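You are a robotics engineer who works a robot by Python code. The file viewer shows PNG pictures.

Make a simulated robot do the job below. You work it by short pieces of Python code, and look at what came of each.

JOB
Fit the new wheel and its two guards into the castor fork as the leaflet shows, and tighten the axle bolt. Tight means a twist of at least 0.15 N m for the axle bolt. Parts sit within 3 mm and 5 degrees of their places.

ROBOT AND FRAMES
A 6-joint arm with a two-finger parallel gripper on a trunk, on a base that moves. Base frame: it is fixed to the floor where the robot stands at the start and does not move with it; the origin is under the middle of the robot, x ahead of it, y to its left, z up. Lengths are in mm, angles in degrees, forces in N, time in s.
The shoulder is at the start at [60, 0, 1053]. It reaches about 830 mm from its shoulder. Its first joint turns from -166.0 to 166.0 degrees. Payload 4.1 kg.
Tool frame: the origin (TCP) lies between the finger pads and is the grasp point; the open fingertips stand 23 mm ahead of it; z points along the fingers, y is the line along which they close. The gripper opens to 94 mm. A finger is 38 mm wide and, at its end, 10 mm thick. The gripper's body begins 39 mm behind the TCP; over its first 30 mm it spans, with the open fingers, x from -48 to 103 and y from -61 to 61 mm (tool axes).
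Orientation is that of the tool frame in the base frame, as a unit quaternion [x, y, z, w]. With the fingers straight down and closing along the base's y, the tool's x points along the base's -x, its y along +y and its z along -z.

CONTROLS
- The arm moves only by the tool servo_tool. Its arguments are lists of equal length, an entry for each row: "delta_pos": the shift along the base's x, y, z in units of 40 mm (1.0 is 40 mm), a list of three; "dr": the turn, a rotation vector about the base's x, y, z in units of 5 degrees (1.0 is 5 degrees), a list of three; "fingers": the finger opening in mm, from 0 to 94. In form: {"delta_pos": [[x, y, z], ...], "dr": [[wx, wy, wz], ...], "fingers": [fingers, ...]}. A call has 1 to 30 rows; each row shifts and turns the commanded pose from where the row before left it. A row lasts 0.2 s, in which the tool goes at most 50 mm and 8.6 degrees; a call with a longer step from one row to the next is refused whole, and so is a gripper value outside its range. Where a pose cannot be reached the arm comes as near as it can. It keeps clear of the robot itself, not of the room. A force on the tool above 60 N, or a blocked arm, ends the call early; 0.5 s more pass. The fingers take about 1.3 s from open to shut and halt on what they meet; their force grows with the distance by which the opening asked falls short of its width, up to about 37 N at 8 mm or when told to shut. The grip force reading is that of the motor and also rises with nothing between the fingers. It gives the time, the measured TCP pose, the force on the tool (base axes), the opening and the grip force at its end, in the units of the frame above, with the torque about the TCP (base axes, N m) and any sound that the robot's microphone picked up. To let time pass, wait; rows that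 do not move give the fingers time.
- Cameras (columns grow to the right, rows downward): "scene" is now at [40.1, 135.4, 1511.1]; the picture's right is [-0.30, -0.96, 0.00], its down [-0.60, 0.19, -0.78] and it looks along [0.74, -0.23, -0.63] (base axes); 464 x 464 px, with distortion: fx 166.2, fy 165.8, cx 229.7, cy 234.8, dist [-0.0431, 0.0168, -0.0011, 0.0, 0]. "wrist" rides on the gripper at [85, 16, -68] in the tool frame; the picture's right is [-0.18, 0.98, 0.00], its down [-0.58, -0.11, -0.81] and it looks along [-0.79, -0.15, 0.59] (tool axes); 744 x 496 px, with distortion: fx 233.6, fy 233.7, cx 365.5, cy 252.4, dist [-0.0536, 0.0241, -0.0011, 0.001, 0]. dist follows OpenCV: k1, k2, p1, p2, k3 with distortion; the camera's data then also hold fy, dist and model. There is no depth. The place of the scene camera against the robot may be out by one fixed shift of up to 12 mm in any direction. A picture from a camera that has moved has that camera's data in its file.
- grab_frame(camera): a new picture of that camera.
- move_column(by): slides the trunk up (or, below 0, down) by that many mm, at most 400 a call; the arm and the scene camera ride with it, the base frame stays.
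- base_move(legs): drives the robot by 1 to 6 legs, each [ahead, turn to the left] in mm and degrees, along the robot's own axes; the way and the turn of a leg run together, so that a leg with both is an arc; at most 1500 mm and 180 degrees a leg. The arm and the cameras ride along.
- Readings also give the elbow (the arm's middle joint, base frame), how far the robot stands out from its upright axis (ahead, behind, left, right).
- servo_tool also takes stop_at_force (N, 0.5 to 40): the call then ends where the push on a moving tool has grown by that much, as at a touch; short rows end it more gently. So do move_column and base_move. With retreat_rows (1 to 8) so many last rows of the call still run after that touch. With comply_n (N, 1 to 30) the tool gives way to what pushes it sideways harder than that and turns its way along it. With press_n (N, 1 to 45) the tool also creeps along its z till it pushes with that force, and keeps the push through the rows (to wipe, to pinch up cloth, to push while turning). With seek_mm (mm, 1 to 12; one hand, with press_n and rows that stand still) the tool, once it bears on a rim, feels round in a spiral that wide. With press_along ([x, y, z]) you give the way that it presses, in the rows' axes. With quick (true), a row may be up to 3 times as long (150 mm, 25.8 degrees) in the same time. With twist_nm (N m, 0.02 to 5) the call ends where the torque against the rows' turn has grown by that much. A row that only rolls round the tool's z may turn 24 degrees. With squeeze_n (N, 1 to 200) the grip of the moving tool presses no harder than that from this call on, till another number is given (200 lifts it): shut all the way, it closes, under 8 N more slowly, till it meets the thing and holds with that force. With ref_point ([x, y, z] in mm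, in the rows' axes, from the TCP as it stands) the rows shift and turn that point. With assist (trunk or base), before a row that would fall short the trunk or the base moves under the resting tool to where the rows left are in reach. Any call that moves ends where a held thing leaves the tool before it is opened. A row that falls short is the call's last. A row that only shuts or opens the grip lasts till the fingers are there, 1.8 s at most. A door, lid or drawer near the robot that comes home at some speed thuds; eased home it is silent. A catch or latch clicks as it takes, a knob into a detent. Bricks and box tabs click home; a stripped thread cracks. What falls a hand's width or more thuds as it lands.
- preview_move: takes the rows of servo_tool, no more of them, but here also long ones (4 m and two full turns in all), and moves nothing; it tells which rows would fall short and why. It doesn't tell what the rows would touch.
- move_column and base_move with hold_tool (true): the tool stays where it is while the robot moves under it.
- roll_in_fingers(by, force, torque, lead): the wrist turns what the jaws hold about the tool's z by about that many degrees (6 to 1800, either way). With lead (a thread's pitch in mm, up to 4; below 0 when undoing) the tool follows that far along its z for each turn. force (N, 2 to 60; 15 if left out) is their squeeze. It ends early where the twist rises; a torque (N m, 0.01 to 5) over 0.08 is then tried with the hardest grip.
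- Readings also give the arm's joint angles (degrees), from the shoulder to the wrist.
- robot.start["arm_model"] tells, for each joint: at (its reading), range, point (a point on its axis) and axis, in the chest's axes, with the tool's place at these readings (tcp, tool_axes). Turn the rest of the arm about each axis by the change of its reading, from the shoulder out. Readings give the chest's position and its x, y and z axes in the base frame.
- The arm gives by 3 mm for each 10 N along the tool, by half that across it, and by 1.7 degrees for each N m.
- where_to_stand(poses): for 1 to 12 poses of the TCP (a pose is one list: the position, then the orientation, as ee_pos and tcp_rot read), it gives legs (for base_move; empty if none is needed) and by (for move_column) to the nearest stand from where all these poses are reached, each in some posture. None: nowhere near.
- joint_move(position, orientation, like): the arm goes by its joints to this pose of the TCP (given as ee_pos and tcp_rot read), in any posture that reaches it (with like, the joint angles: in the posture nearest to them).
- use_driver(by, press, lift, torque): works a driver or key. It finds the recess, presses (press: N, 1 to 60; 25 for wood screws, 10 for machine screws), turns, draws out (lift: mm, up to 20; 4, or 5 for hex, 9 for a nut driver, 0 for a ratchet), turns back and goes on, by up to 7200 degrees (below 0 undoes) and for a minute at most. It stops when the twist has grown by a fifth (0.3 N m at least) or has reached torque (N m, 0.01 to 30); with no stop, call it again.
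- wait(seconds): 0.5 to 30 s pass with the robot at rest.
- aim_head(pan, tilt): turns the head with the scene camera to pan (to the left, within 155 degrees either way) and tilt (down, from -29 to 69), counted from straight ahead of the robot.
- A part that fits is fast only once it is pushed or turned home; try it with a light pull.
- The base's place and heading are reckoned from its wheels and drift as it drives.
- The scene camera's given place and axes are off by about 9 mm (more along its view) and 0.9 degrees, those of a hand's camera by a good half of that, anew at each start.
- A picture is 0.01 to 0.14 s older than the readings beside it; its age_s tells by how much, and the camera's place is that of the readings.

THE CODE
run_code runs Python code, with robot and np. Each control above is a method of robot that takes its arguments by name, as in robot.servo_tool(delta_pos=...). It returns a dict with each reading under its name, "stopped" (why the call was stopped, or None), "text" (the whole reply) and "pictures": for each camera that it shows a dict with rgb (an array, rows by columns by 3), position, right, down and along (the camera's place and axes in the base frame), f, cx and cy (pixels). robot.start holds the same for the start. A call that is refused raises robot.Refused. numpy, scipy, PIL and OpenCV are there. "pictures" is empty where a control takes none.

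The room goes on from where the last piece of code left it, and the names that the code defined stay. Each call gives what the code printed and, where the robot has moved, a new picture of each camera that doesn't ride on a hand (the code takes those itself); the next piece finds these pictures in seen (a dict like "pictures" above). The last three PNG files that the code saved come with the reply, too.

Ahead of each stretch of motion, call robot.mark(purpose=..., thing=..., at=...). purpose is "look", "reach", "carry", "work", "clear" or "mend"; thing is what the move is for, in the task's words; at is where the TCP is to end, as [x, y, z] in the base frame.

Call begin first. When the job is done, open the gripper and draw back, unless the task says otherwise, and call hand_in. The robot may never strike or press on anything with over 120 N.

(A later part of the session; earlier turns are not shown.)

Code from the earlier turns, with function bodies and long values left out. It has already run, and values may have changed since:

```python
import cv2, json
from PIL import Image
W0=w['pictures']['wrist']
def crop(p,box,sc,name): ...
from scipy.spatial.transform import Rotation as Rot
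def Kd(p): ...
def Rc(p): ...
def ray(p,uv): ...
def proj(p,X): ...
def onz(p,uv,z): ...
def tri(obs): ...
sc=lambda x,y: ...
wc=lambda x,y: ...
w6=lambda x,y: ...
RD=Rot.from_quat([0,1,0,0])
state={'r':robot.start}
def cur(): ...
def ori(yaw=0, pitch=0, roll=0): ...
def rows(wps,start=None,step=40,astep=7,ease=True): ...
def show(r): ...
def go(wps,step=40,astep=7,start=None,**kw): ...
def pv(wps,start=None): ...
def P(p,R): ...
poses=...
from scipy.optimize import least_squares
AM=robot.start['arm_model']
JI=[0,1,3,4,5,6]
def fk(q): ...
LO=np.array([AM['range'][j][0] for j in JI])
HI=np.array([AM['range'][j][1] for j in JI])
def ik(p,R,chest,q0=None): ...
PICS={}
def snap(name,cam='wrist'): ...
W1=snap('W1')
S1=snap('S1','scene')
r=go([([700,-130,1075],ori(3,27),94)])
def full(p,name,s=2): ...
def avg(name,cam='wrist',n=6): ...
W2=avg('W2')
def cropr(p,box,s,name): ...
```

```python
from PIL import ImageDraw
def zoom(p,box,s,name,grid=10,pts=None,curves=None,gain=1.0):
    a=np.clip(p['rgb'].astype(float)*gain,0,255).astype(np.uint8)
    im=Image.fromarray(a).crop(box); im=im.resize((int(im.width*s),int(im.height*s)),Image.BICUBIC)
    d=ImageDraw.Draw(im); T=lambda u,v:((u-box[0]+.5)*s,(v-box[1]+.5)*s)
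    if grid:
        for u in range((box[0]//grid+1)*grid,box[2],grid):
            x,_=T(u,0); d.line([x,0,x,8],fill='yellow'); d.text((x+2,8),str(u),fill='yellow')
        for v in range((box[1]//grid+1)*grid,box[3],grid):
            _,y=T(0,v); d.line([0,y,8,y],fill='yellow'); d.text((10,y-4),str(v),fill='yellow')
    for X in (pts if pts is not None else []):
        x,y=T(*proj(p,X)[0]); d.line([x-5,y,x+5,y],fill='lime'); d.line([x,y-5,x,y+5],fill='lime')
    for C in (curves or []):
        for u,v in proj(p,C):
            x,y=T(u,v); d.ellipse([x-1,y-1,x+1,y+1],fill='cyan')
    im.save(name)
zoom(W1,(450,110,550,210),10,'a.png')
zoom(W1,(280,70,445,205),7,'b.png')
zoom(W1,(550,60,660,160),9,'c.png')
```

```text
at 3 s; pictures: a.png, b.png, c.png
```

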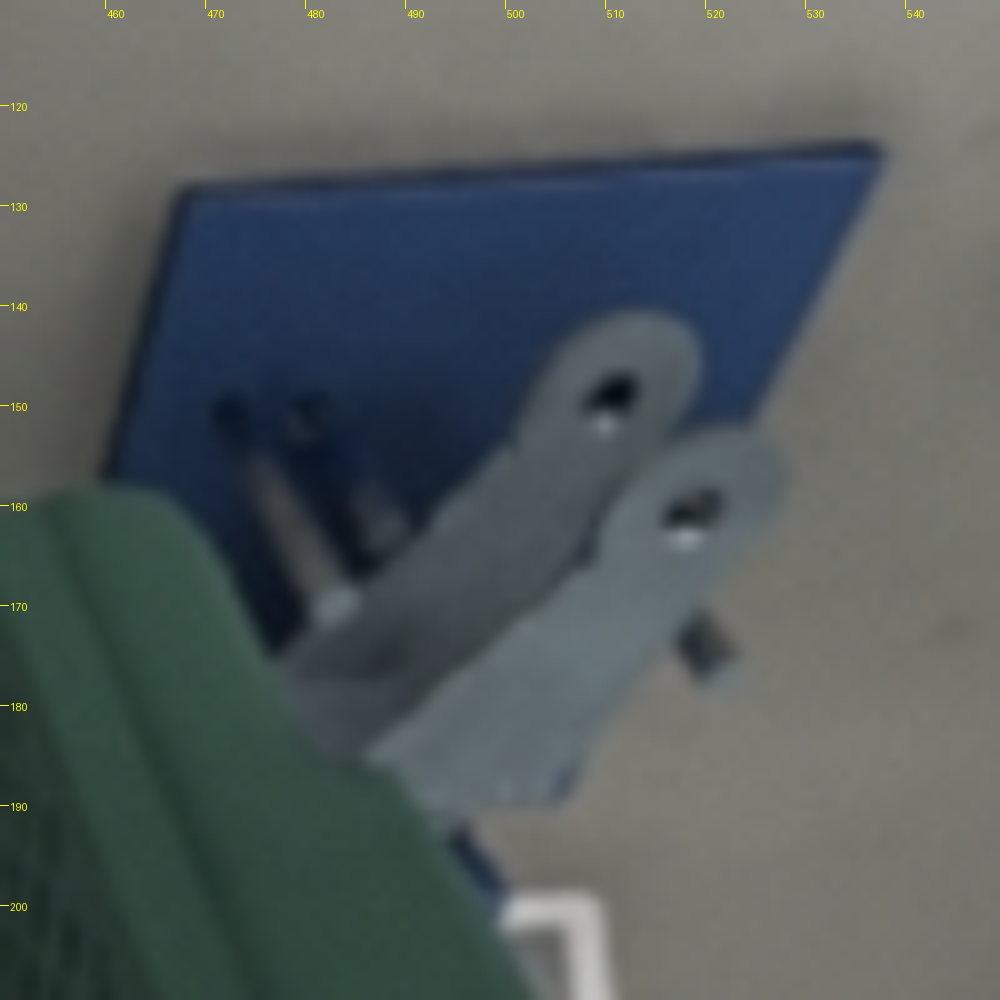

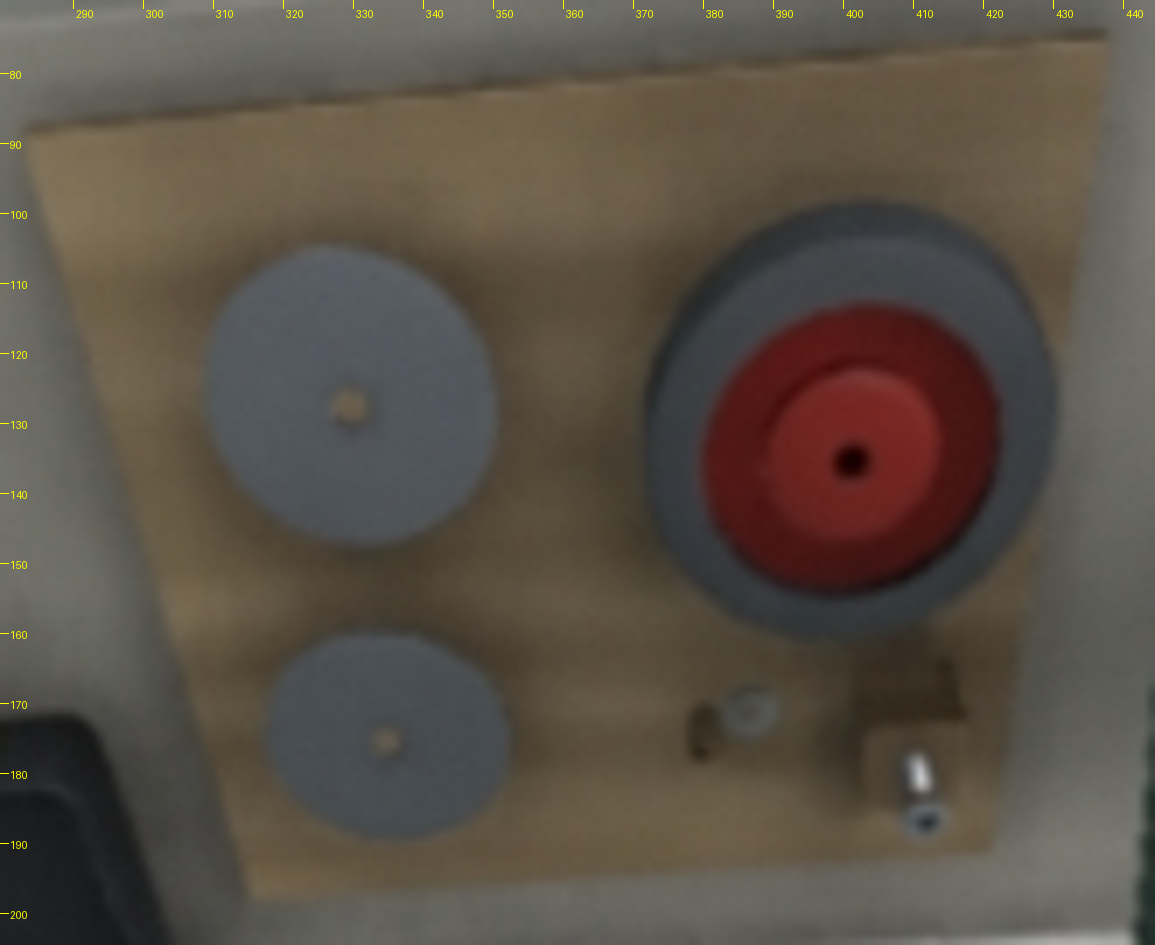

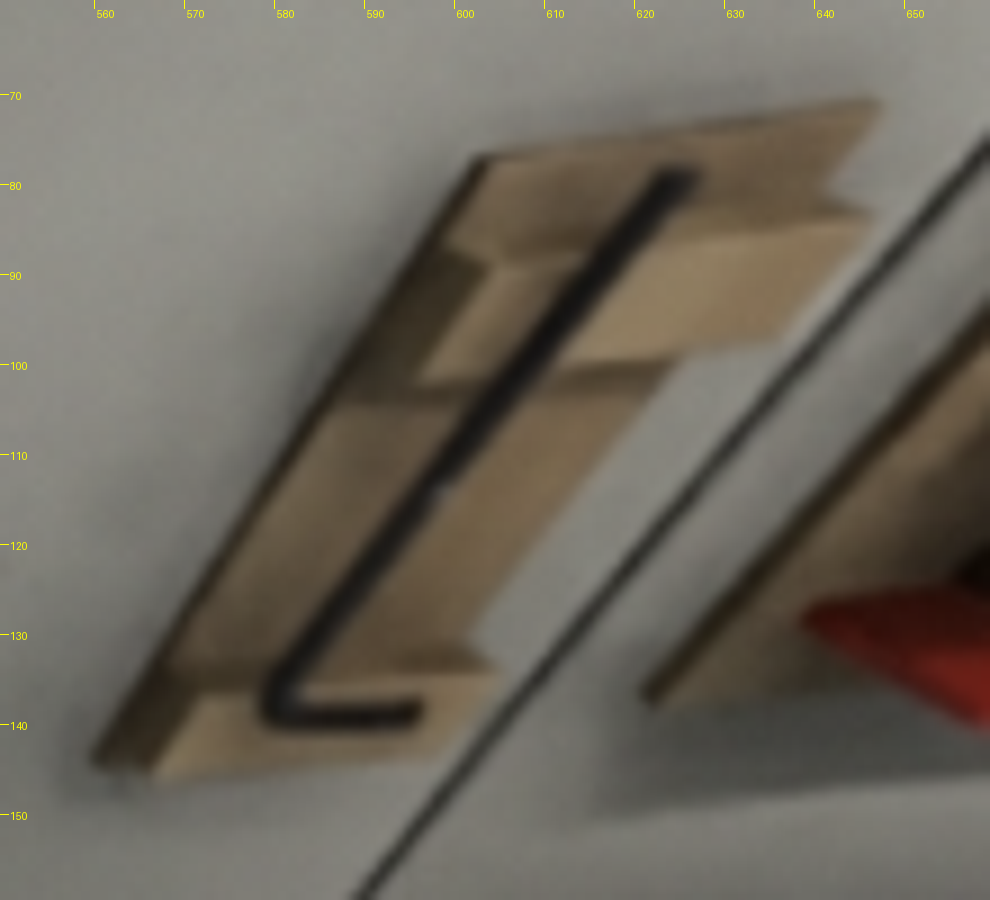

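```python
def Z(box,s): return lambda x,y:(box[0]+x/s-.5,box[1]+y/s-.5)
b=Z((280,70),7); a=Z((450,110),10); c=Z((550,60),9)
for n,u0,u1 in [('wheel',w6(697,397),b(852,461)),('g1',w6(352,350),b(350,406)),('g2',w6(366,540),b(386,741)),('washer',w6(619,511),b(750,713)),('bolt',w6(744,606),b(927,820)),('bc1',w6(872,133),b(1108,38)),('bc2',w6(137,185),b(24,133)),('jigfl',wc(1031,367),a(887,155)),('keyend',wc(1152,317),c(680,172)),('keybend',wc(1101,387),c(272,715)),('keyshort',wc(1124,389),c(422,713)),('tabc',wc(432,315),wc(318,170))]:
    print(n,tri([(W0,u0),(W1,u1)]))
zoom(S1,(205,240,250,288),20,'a.png')
zoom(W2,(390,0,530,85),8,'b.png')
# rectify leaflet
K,dd=Kd(W2)
def und(p,uv):
    K,d=Kd(p); return cv2.undistortPoints(np.array(uv,float).reshape(-1,1,2),K,d)[:,0]
BR=onz(W2,wc(322,131),799);BL=onz(W2,wc(1032,81),799);print(BR,BL)
print(tri([(W1,wc(679,419)),(W2,wc(322,131))]),tri([(W1,wc(1020,400)),(W2,wc(1032,81))]),tri([(W1,wc(773,524)),(W2,wc(556,365))]),tri([(W1,wc(857,520)),(W2,wc(705,351))]))
```

```text
wheel (array([ 602.2, -197.4,  864.9]), [0.4, 0.4])
g1 (array([ 577.2, -318.1,  841.7]), [0.4, 0.4])
g2 (array([ 673.3, -336.5,  842.2]), [0.2, 0.2])
washer (array([ 701.6, -230.9,  816.5]), [0.5, 0.5])
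bolt (array([ 702.6, -184.4,  878.1]), [0.8, 0.8])
bc1 (array([ 540. , -131.2,  817.5]), [0.2, 0.2])
bc2 (array([ 511.3, -378.8,  820.4]), [0.3, 0.3])
jigfl (array([651.6,  55.5, 817.2]), [0.9, 0.9])
keyend (array([595.6, 147.5, 831.2]), [0.4, 0.4])
keybend (array([691.4, 142.5, 822.9]), [0.4, 0.4])
keyshort (array([688.8, 162.1, 834.1]), [0.5, 0.5])
tabc (array([ 470.4, -582.2,  809.1]), [0.6, 0.6])
[ 805.32871775 -379.86896832  799.        ] [855.92236093  67.43726546 799.        ]
(array([ 789.3, -361.1,  819.3]), [1.4, 1.4]) (array([891. ,  93.8, 759.5]), [1.5, 1.5]) (array([ 861.9, -255.8,  944.9]), [2.1, 2.1]) (array([ 868.6, -157.3,  946.6]), [1.7, 1.7])
at 3 s; pictures: a.png, b.png
```

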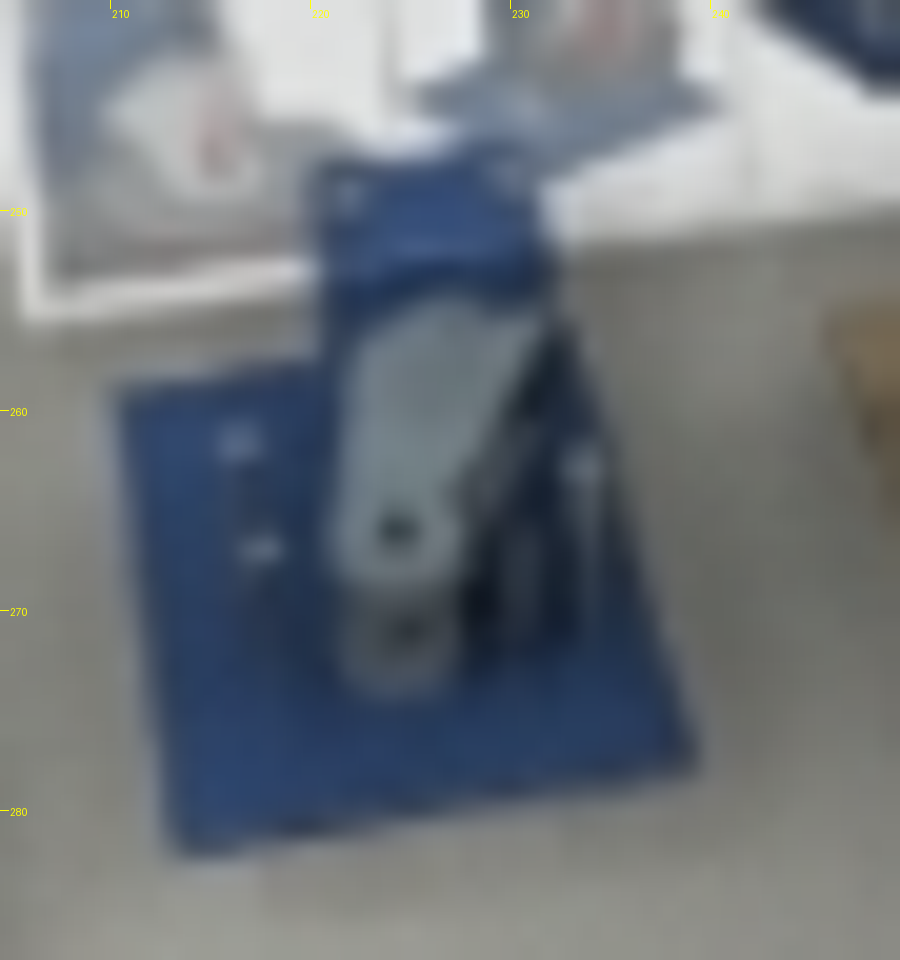

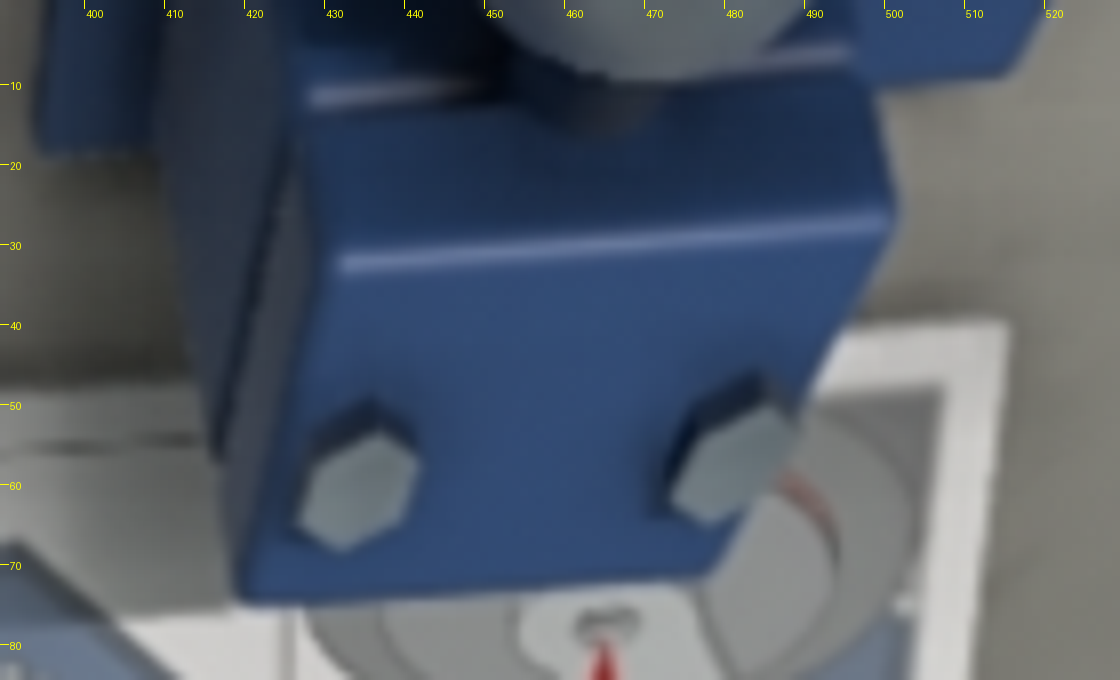

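```python
print(tri([(W1,(518.3,161.3)),(S1,(224.3,266))]),tri([(W1,(510.3,149.5)),(S1,(224.8,271))]))
print(tri([(W1,(483,170)),(S1,(233.5,262.6))]),tri([(W1,(521.5,177)),(S1,(216.4,261.6))]))
print(tri([(W1,a(887,155)),(S1,(213.2,282.2))]))
# leaflet plane
o=onz(W2,wc(322,131),815);e=onz(W2,wc(1032,81),815);u=(o-e)/np.linalg.norm(o-e);print(u,np.degrees(np.arctan2(u[0],-u[1])))
# slope from vanishing point of side edges
n1=np.cross(ray(W2,wc(322,131))[1],ray(W2,wc(432,478))[1]);n2=np.cross(ray(W2,wc(1032,81))[1],ray(W2,wc(1001,395))[1])
v=np.cross(n1,n2);v/=np.linalg.norm(v);v*=np.sign(v[2]);print(v,u@v)
def plane(p,o,u,v,ur,vr,s):
    U,V=np.meshgrid(np.arange(ur[0],ur[1],1/s),np.arange(vr[1],vr[0],-1/s))
    X=o+U[...,None]*u+V[...,None]*v; m=proj(p,X.reshape(-1,3)).reshape(U.shape+(2,)).astype(np.float32)
    return cv2.remap(p['rgb'],m[...,0],m[...,1],cv2.INTER_CUBIC)
Image.fromarray(plane(W2,o,u,v,(-115,0),(0,150),7)).save('a.png')
Image.fromarray(plane(W2,o,u,v,(-330,-100),(10,300),4.5)).save('b.png')
```

```text
(array([679.2,   5.6, 885.4]), [4.1, 4.1]) (array([677.1,   4.2, 849.4]), [4.0, 4.0])
(array([697.5, -47.5, 872. ]), [4.3, 4.3]) (array([730.2,  33.1, 869.9]), [5.1, 5.1])
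(array([665.7,  69.2, 799.6]), [3.1, 3.1])
[-0.11239076 -0.99366409  0.        ] -6.453150668882386
[ 0.49332116 -0.03687048  0.86906548] -0.018807867797858095
at 3 s; pictures: a.png, b.png
```

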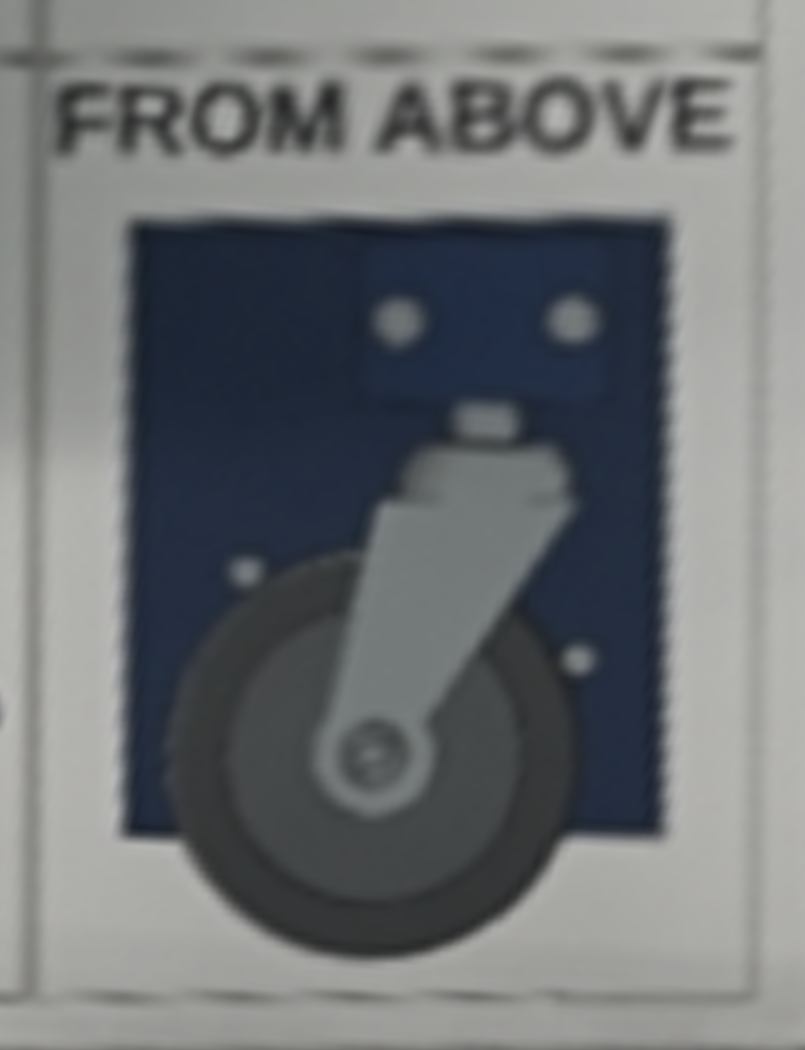

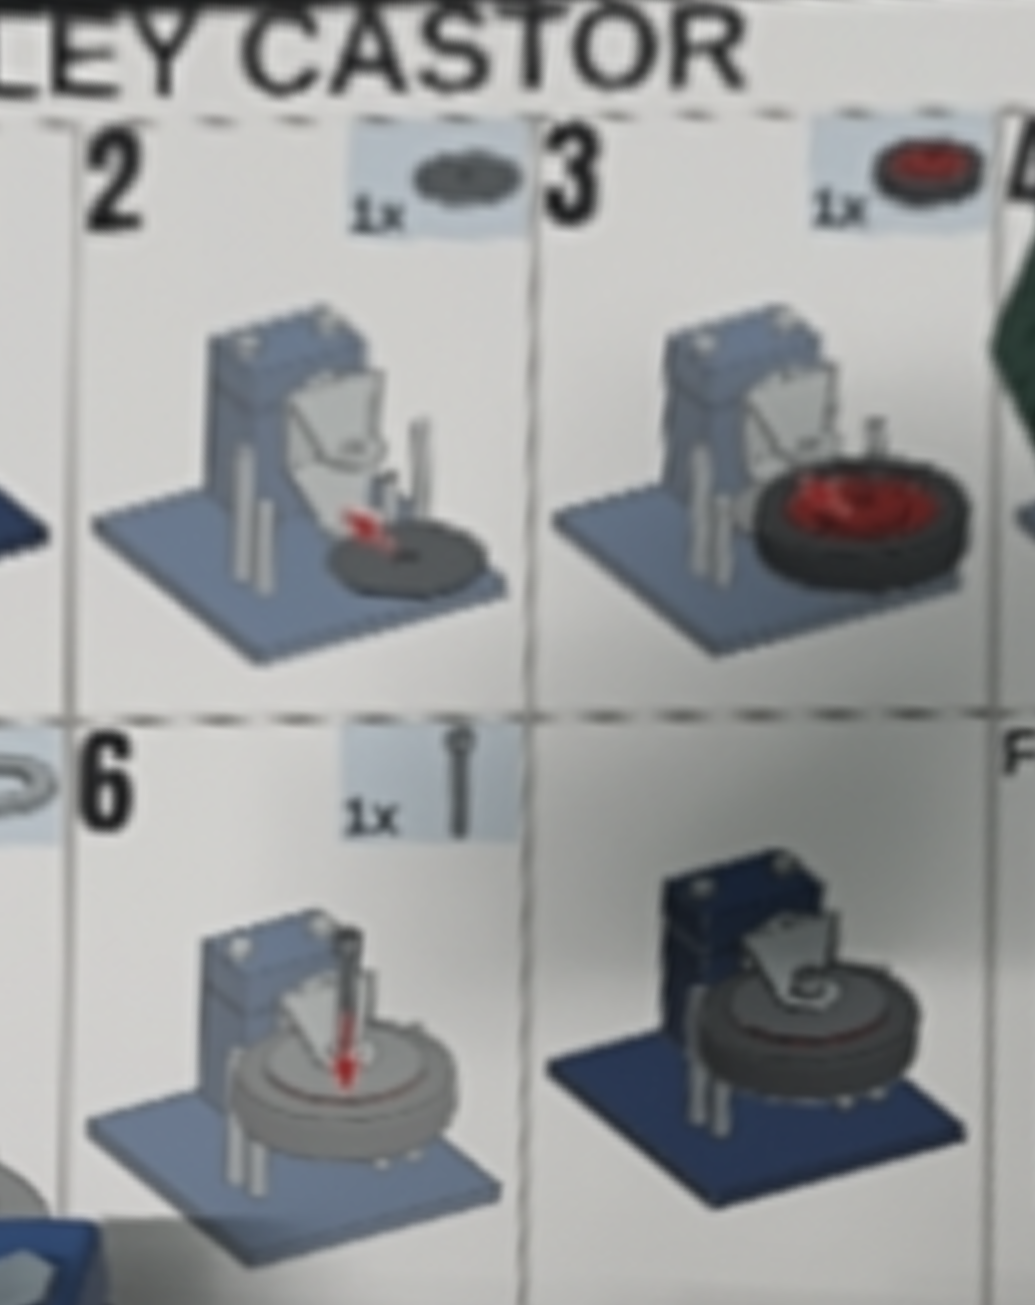

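```python
p0,R0=W0['tcp'] if 'tcp' in W0 else (np.array(robot.start['ee_pos']),RD)
W0['tcp']=(p0,R0);PICS['W0']=W0
for W in (W0,W1,W2):
    p,R=W['tcp'];print(R.inv().apply(W['position']-p).round(2),(R.inv().as_matrix()@Rc(W)).T.round(4).tolist())
CT=R0.inv().apply(W0['position']-p0); CR=R0.inv().as_matrix()@Rc(W0)
def vcam(p,R):
    q={k:W0[k] for k in('f','fy','cx','cy','dist')}; M=R.as_matrix()@CR
    q.update(position=np.array(p)+R.apply(CT),right=M[:,0],down=M[:,1],along=M[:,2]); return q
T={'up':[670,-3,897],'lo':[670,-3,860],'wheel':[602,-197,850],'wb':[560,-197,820],'g1':[577,-318,842],'g2':[673,-336,842],'wash':[701,-231,820],'bolt':[702,-184,878],'key':[640,145,830]}
for p,R in [([600,-90,935],ori(8,35)),([590,-80,930],ori(8,30)),([600,-70,925],ori(5,35))]:
    v=vcam(p,R);print(v['position'].round(),{k:proj(v,X)[0].round().tolist() for k,X in T.items()},ik(p,R,np.array([131,1,1053])))
```

```text
[ 86.5  15.2 -69. ] [[-0.1848, 0.9828, -0.0], [-0.581, -0.1093, -0.8066], [-0.7927, -0.149, 0.5912]]
[ 84.3  15.8 -69.4] [[-0.184, 0.9829, 0.0001], [-0.582, -0.1089, -0.8059], [-0.7921, -0.1484, 0.5921]]
[ 83.75  15.03 -67.23] [[-0.1825, 0.9832, -0.0], [-0.5805, -0.1077, -0.8071], [-0.7936, -0.1473, 0.5904]]
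[489. -90. 942.] {'up': [473.0, 190.0], 'lo': [467.0, 145.0], 'wheel': [144.0, 103.0], 'wb': [-80.0, -157.0], 'g1': [-683.0, -73.0], 'g2': [60.0, 170.0], 'wash': [209.0, 147.0], 'bolt': [262.0, 202.0], 'key': [728.0, 38.0]} (array([  19.,   15.,  133.,   89.,   15., -111.]), 0.0)
[480. -80. 947.] {'up': [457.0, 211.0], 'lo': [451.0, 169.0], 'wheel': [159.0, 133.0], 'wb': [43.0, -17.0], 'g1': [-334.0, 51.0], 'g2': [80.0, 189.0], 'wash': [214.0, 170.0], 'bolt': [260.0, 220.0], 'key': [663.0, 90.0]} (array([ 17.,  14., 133.,  67.,  13., -88.]), 0.0)
[489. -64. 932.] {'up': [455.0, 204.0], 'lo': [449.0, 157.0], 'wheel': [122.0, 134.0], 'wb': [-100.0, -69.0], 'g1': [-504.0, 46.0], 'g2': [66.0, 189.0], 'wash': [201.0, 163.0], 'bolt': [251.0, 215.0], 'key': [726.0, 42.0]} (array([  15.,   16.,  135.,  107.,   12., -124.]), 0.0)
at 3 s; pictures: none, as the robot has not moved
```

```python
p,R=[600,-45,935],ori(15,15)
v=vcam(p,R);print(v['position'].round(),{k:proj(v,X)[0].round().tolist() for k,X in T.items()},ik(p,R,np.array([131,1,1053])))
robot.mark(purpose='look',thing='castor fork',at=p)
r=go([(p,R,94)],step=30)
W3=avg('W3');full(W3,'w.png')
```

```text
[498. -57. 979.] {'up': [408.0, 236.0], 'lo': [403.0, 198.0], 'wheel': [94.0, 112.0], 'wb': [-26.0, -65.0], 'g1': [-1128.0, -268.0], 'g2': [-20.0, 175.0], 'wash': [170.0, 182.0], 'bolt': [207.0, 234.0], 'key': [568.0, 153.0]} (array([  9.,  17., 123.,  14.,  27., -35.]), 0.0)
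{'stopped': None, 'time_s': 5.1, 'ee_pos': [601.7, -45.3, 932.9], 'tcp_rot': [-0.13, 0.982, 0.017, 0.135], 'ft_force': [-0.8, -1.1, -0.1], 'moment': [-0.01, 0.04, -0.02], 'grip_width': 94.1, 'gripper_force': 0.0, 'joint angles': [9.1, 17.2, 0.0, 123.4, 14.5, 25.8, -36.5]}
["joints allow a turn about the tool's z of: [210.0, -130.0]"]
at 5 s; pictures: scene, w.png
```

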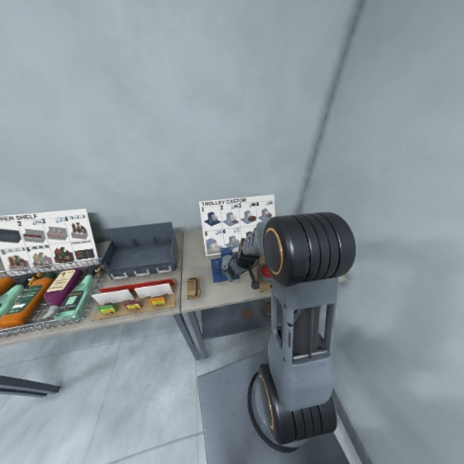

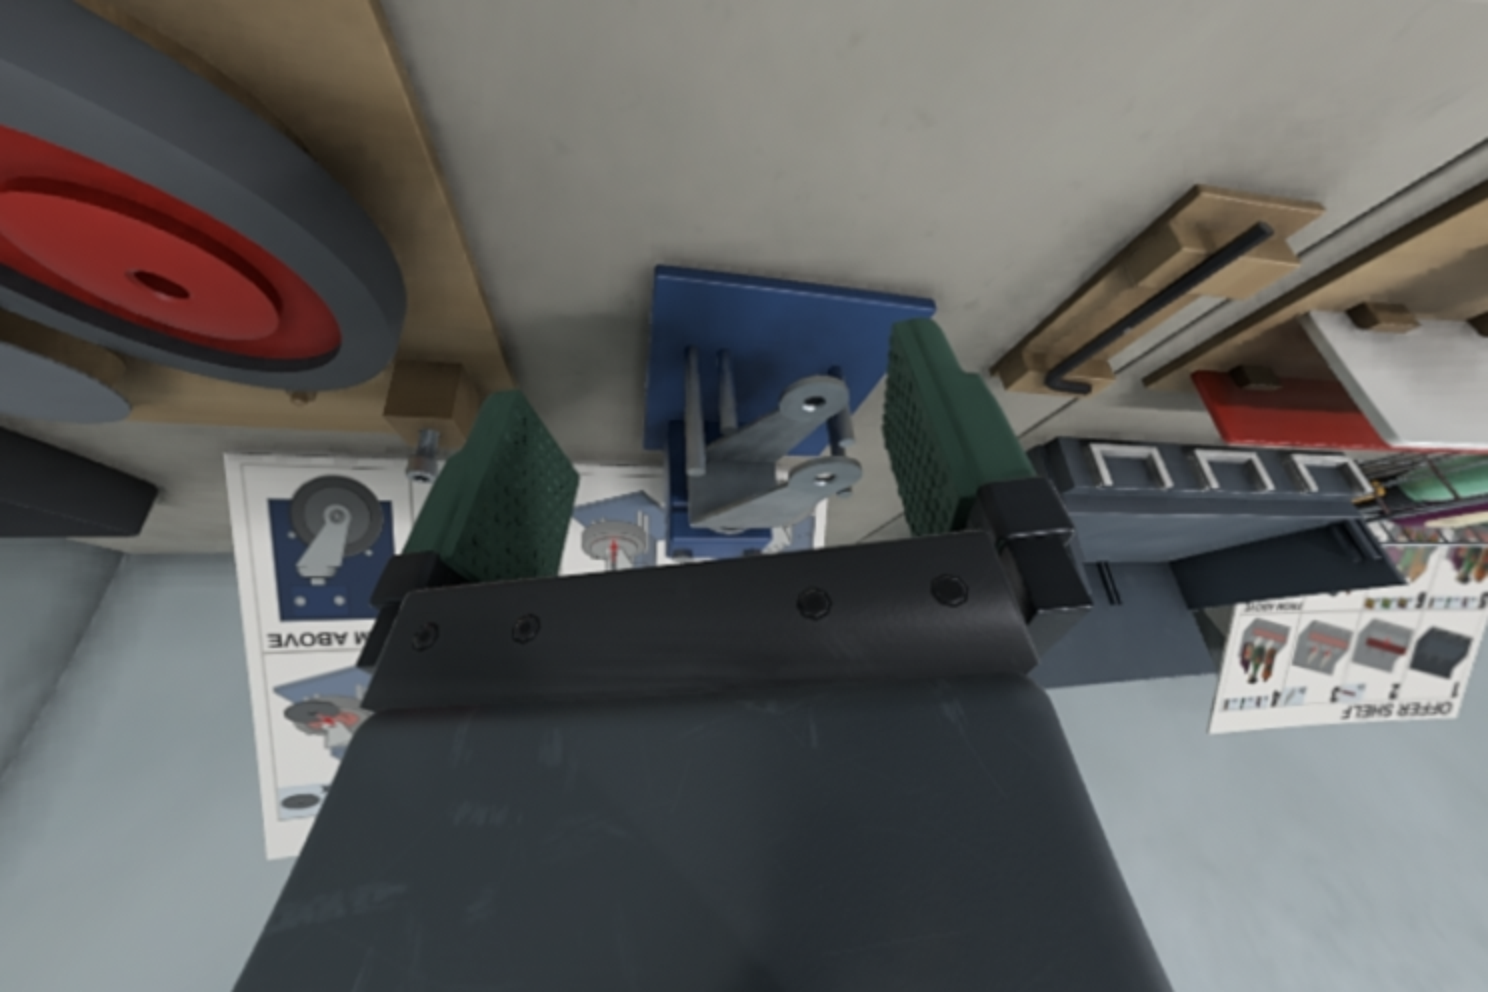

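```python
zoom(W3,(315,125,475,285),7,'a.png',gain=1.3)
zoom(W3,(0,0,260,260),4.5,'b.png',gain=1.3)
zoom(W3,(490,80,680,210),7,'c.png',gain=1.3)
```

```text
at 5 s; pictures: a.png, b.png, c.png
```

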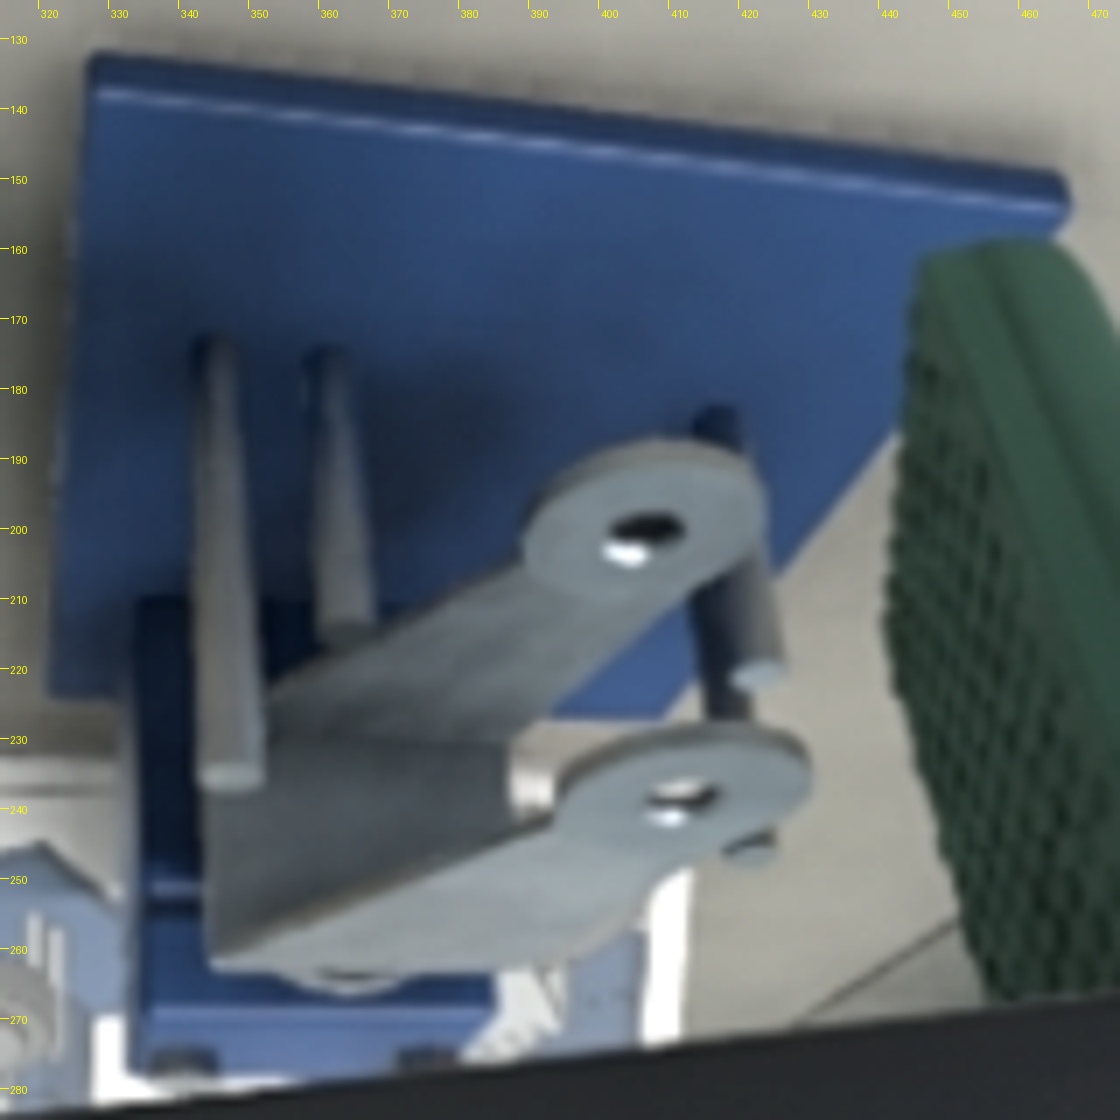

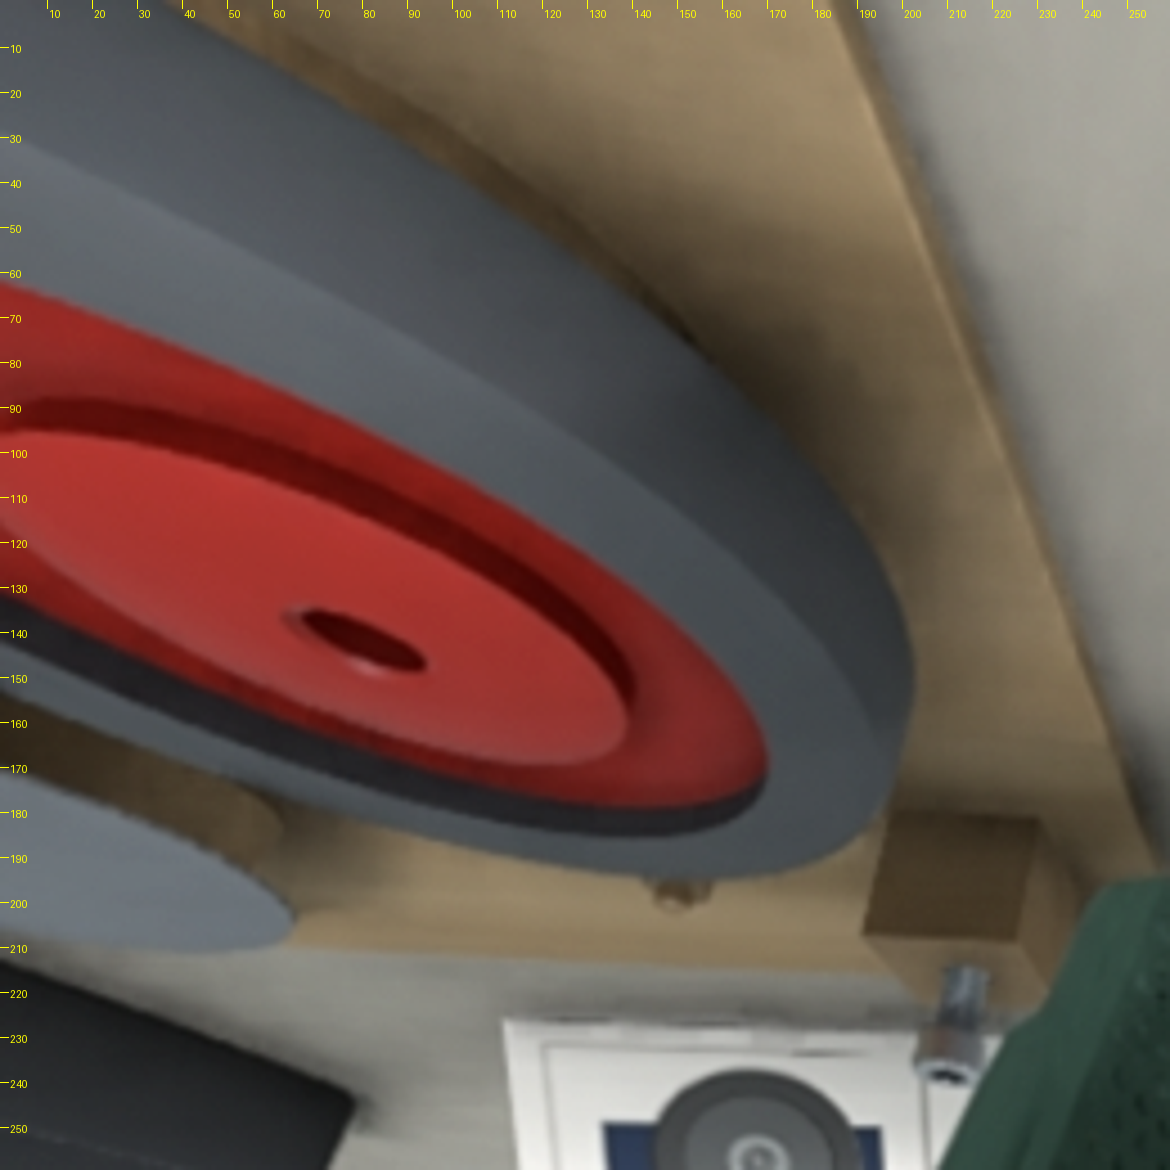

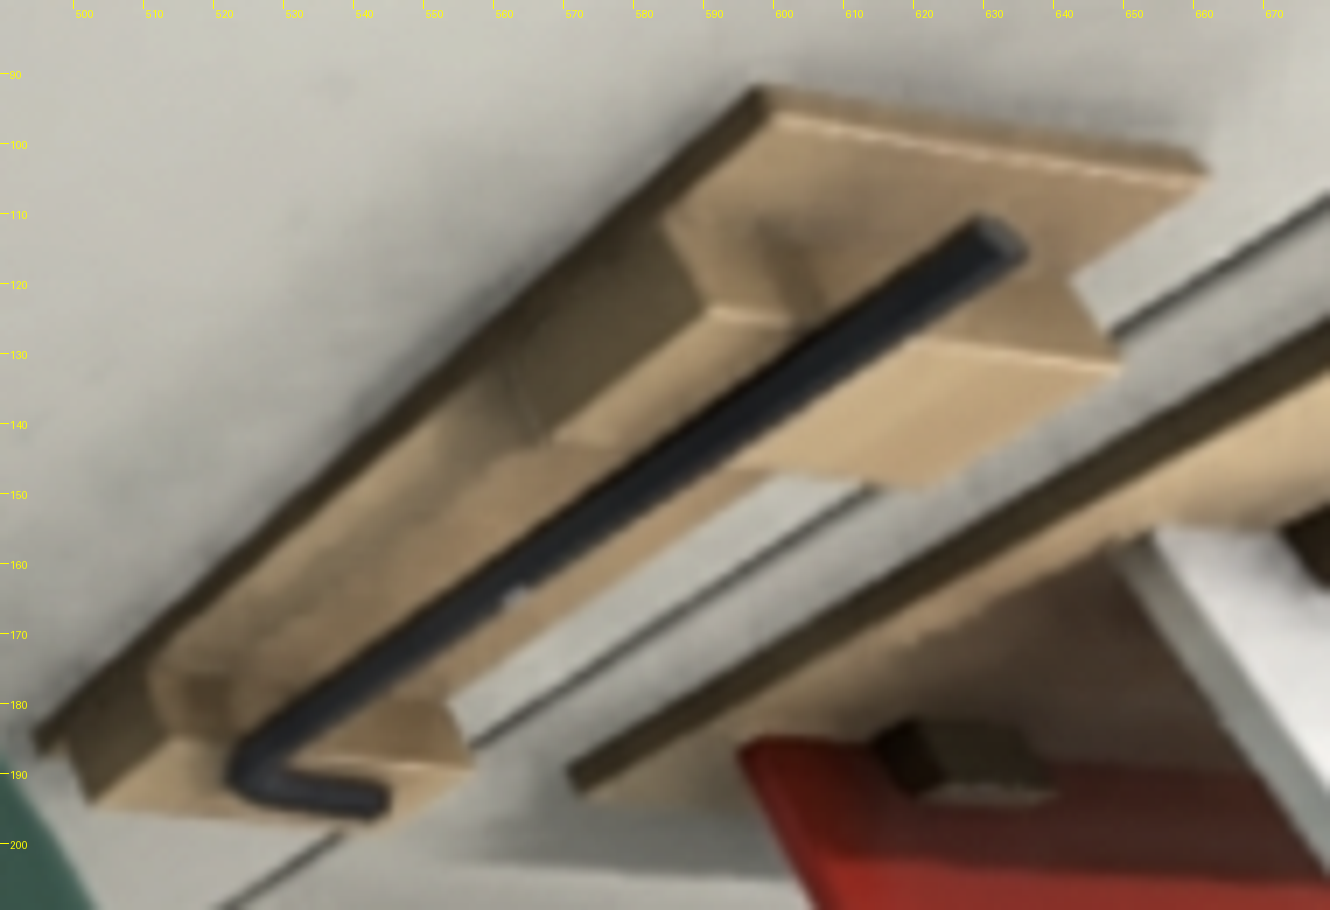

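```python
a3=Z((315,125),7);b3=Z((0,0),4.5);c3=Z((490,80),7);b2=Z((390,0),8)
OBS={}
def ob(n,**k): OBS.setdefault(n,{}).update(k)
ob('wheel',W0=w6(697,397),W1=b(852,461),W3=b3(360,642))
ob('g1',W0=w6(352,350),W1=b(350,406));ob('g2',W0=w6(366,540),W1=b(386,741))
ob('washer',W0=w6(619,511),W1=b(750,713))
ob('bolt',W0=w6(744,606),W1=b(927,820),W3=b3(945,1075))
ob('bc1',W0=w6(872,133),W1=b(1108,38));ob('bc2',W0=w6(137,185),W1=b(24,133))
ob('jigfl',W0=wc(1031,367),W1=a(887,158),W3=a3(1073,211))
ob('jigfr',W1=a(183,200),W3=a3(90,93))
ob('jigbr',W2=b2(42,157),W3=a3(50,698));ob('jigbl',W2=b2(1010,76),W3=a3(665,720))
ob('keyend',W0=wc(1152,317),W1=c(680,172),W3=c3(1003,238))
ob('kb1',W1=c(487,160),W3=c3(775,116));ob('kb2',W0=wc(1183,306),W1=c(884,104),W3=c3(1211,174));ob('kb3',W1=c(152,782),W3=c3(92,805))
ob('up',W1=(518.3,161.3),W3=a3(681,801));ob('lo',W1=(510.3,149.5),W3=a3(643,537))
ob('pinR',W1=(483,170),W3=a3(232,775));ob('pinL',W1=(521.5,177),W3=a3(750,853))
ob('lfbr',W0=w6(376,668),W1=wc(679,419),W2=wc(322,131),W3=b3(503,1019))
ob('lfbl',W1=a(600,893),W2=b2(1010,322))
ob('lfx',W1=wc(773,524),W2=wc(556,365))
CT0=np.array([85,16,-68.])
def corr(name,e,d):
    p=PICS[name]; M=Rc(p); Rt=M@CR.T
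    q=dict(p); M2=Rot.from_rotvec(np.radians(d[3:])).as_matrix()@M@Rot.from_rotvec(np.radians(e[3:6])).as_matrix()
    q.update(position=p['position']+Rt@e[:3]+d[:3],right=M2[:,0],down=M2[:,1],along=M2[:,2]); return q
CAL={'e':np.zeros(6),'d':{}}
def BA(extra=None,verbose=True):
    names=sorted({k for o in OBS.values() for k in o}); pn=[n for n in OBS if len(OBS[n])>1]
    X0=np.array([tri([(PICS[k],uv) for k,uv in OBS[n].items()])[0] for n in pn])
    def un(x): return x[:6],x[6:6+6*len(names)].reshape(-1,6),x[6+6*len(names):].reshape(-1,3)
    def f(x,det=False):
        e,D,X=un(x); res=[e[:3]/3.5,e[3:]/0.35];dt={}
        for i,k in enumerate(names):
            res+=[D[i,:3]/(np.array([3,2,.8]) if k=='W0' else .8),D[i,3:]/(0.2 if k=='W0' else 0.12)]
            q=corr(k,e,D[i]); idx=[j for j,n in enumerate(pn) if k in OBS[n]]
            if not idx: continue
            er=proj(q,X[idx])-np.array([OBS[pn[j]][k] for j in idx]); res.append(er.ravel()/0.45)
            for j,v in zip(idx,er): dt[(pn[j],k)]=v.round(1)
        if extra: res.append(extra(e,dict(zip(pn,X))))
        return dt if det else np.concatenate(res)
    s=least_squares(f,np.r_[np.zeros(6+6*len(names)),X0.ravel()],loss='soft_l1',f_scale=2)
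    e,D,X=un(s.x); sd=np.sqrt(np.diag(np.linalg.inv(s.jac.T@s.jac))); se,_,sX=un(sd)
    CAL['e']=e;CAL['d']=dict(zip(names,D));CAL['X']=dict(zip(pn,X))
    print('e',e.round(2),se.round(2),'cost',round(s.cost,1))
    if verbose:
        for n,x,sx in zip(pn,X,sX): print(n,x.round(1),sx.round(1))
        print({k:v.round(1).tolist() for k,v in CAL['d'].items()})
    print({k:v.tolist() for k,v in f(s.x,True).items() if np.abs(v).max()>0.9})
def C(name): return corr(name,CAL['e'],CAL['d'].get(name,np.zeros(6)))
BA(lambda e,X:np.r_[(X['up']-X['lo'])[:2]/.2,(X['jigfl'][2]-X['jigfr'][2])/.4,(X['jigfl'][2]-X['jigbr'][2])/.4,(X['jigfl'][2]-X['jigbl'][2])/.4,(X['lfbr'][2]-X['lfbl'][2])/.4,(X['g1'][2]-X['g2'][2])/.4,(X['bc1'][2]-X['bc2'][2])/.4])
```

```text
e [-1.07 -0.42 -4.01 -0.09  0.14  0.84] [2.6  3.13 3.46 0.21 0.2  0.24] cost 9.8
wheel [ 604.  -194.3  873.6] [3.1 3.3 3.9]
g1 [ 578.8 -313.8  847.8] [4.  3.6 6.1]
g2 [ 674.8 -333.1  847.8] [4.9 3.9 6.1]
washer [ 703.5 -227.6  824.2] [6.6 3.6 8.2]
bolt [ 707.4 -182.   882.3] [3.2 3.4 3.9]
bc1 [ 544.  -127.   824.1] [3.6 3.4 5.5]
bc2 [ 513.4 -373.9  824.2] [3.6 3.8 5.5]
jigfl [658.7  60.5 825.1] [3.3 3.5 4.1]
jigfr [642.9 -67.4 825.2] [3.1 3.3 4.1]
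jigbr [790.6 -85.1 825.2] [3.7 3.4 4.1]
jigbl [806.3  43.  825.1] [3.9 3.5 4.1]
keyend [601.9 151.7 840.9] [3.3 3.8 4.1]
kb1 [599.5 130.7 826.5] [3.5 4.4 4.6]
kb2 [607.9 192.3 823.7] [3.3 3.8 4.1]
kb3 [707.3 125.5 835.2] [4.1 4.  4.4]
up [ 6.704e+02 -9.000e-01  9.043e+02] [3.2 3.3 3.7]
lo [670.4  -0.9 868.1] [3.2 3.3 3.8]
pinR [687.  -52.6 891.9] [3.3 3.3 3.8]
pinL [717.1  23.9 892.1] [3.5 3.4 3.8]
lfbr [ 789.4 -357.3  822.4] [3.8 3.9 4.5]
lfbl [841.1  61.7 822.4] [4.7 3.9 4.6]
lfx [ 868.8 -256.6  946. ] [4.5 4.  4.4]
{'W0': [0.0, 0.8, 0.1, 0.0, -0.1, 0.0], 'W1': [0.4, -0.1, 0.0, 0.0, -0.1, -0.0], 'W2': [-0.6, 0.3, 0.5, 0.0, 0.0, 0.0], 'W3': [0.2, -0.2, -0.7, -0.0, 0.0, -0.0]}
{}
at 5 s; pictures: none, as the robot has not moved
```

```python
def tcam(p,e=None):
    e=CAL['e'] if e is None else e
    q=dict(p); M=CR@Rot.from_rotvec(np.radians(e[3:6])).as_matrix()
    q.update(position=CT0+e[:3],right=M[:,0],down=M[:,1],along=M[:,2]); return q
def seg(a,b,n=20): return np.linspace(np.array(a,float),np.array(b,float),n)
tc=tcam(W2,np.r_[0,0,0,CAL['e'][3:]])
cv=[seg([x,y,23],[x,y,-23]) for x in(-19,19) for y in(-47,47)]+[seg([-19,y,23],[19,y,23]) for y in(-47,47,-57,57)]
zoom(tc,(425,140,555,280),8,'a.png',curves=cv,gain=1.6)
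zoom(tc,(175,170,305,310),8,'b.png',curves=cv,gain=1.6)
```

```text
at 5 s; pictures: a.png, b.png
```

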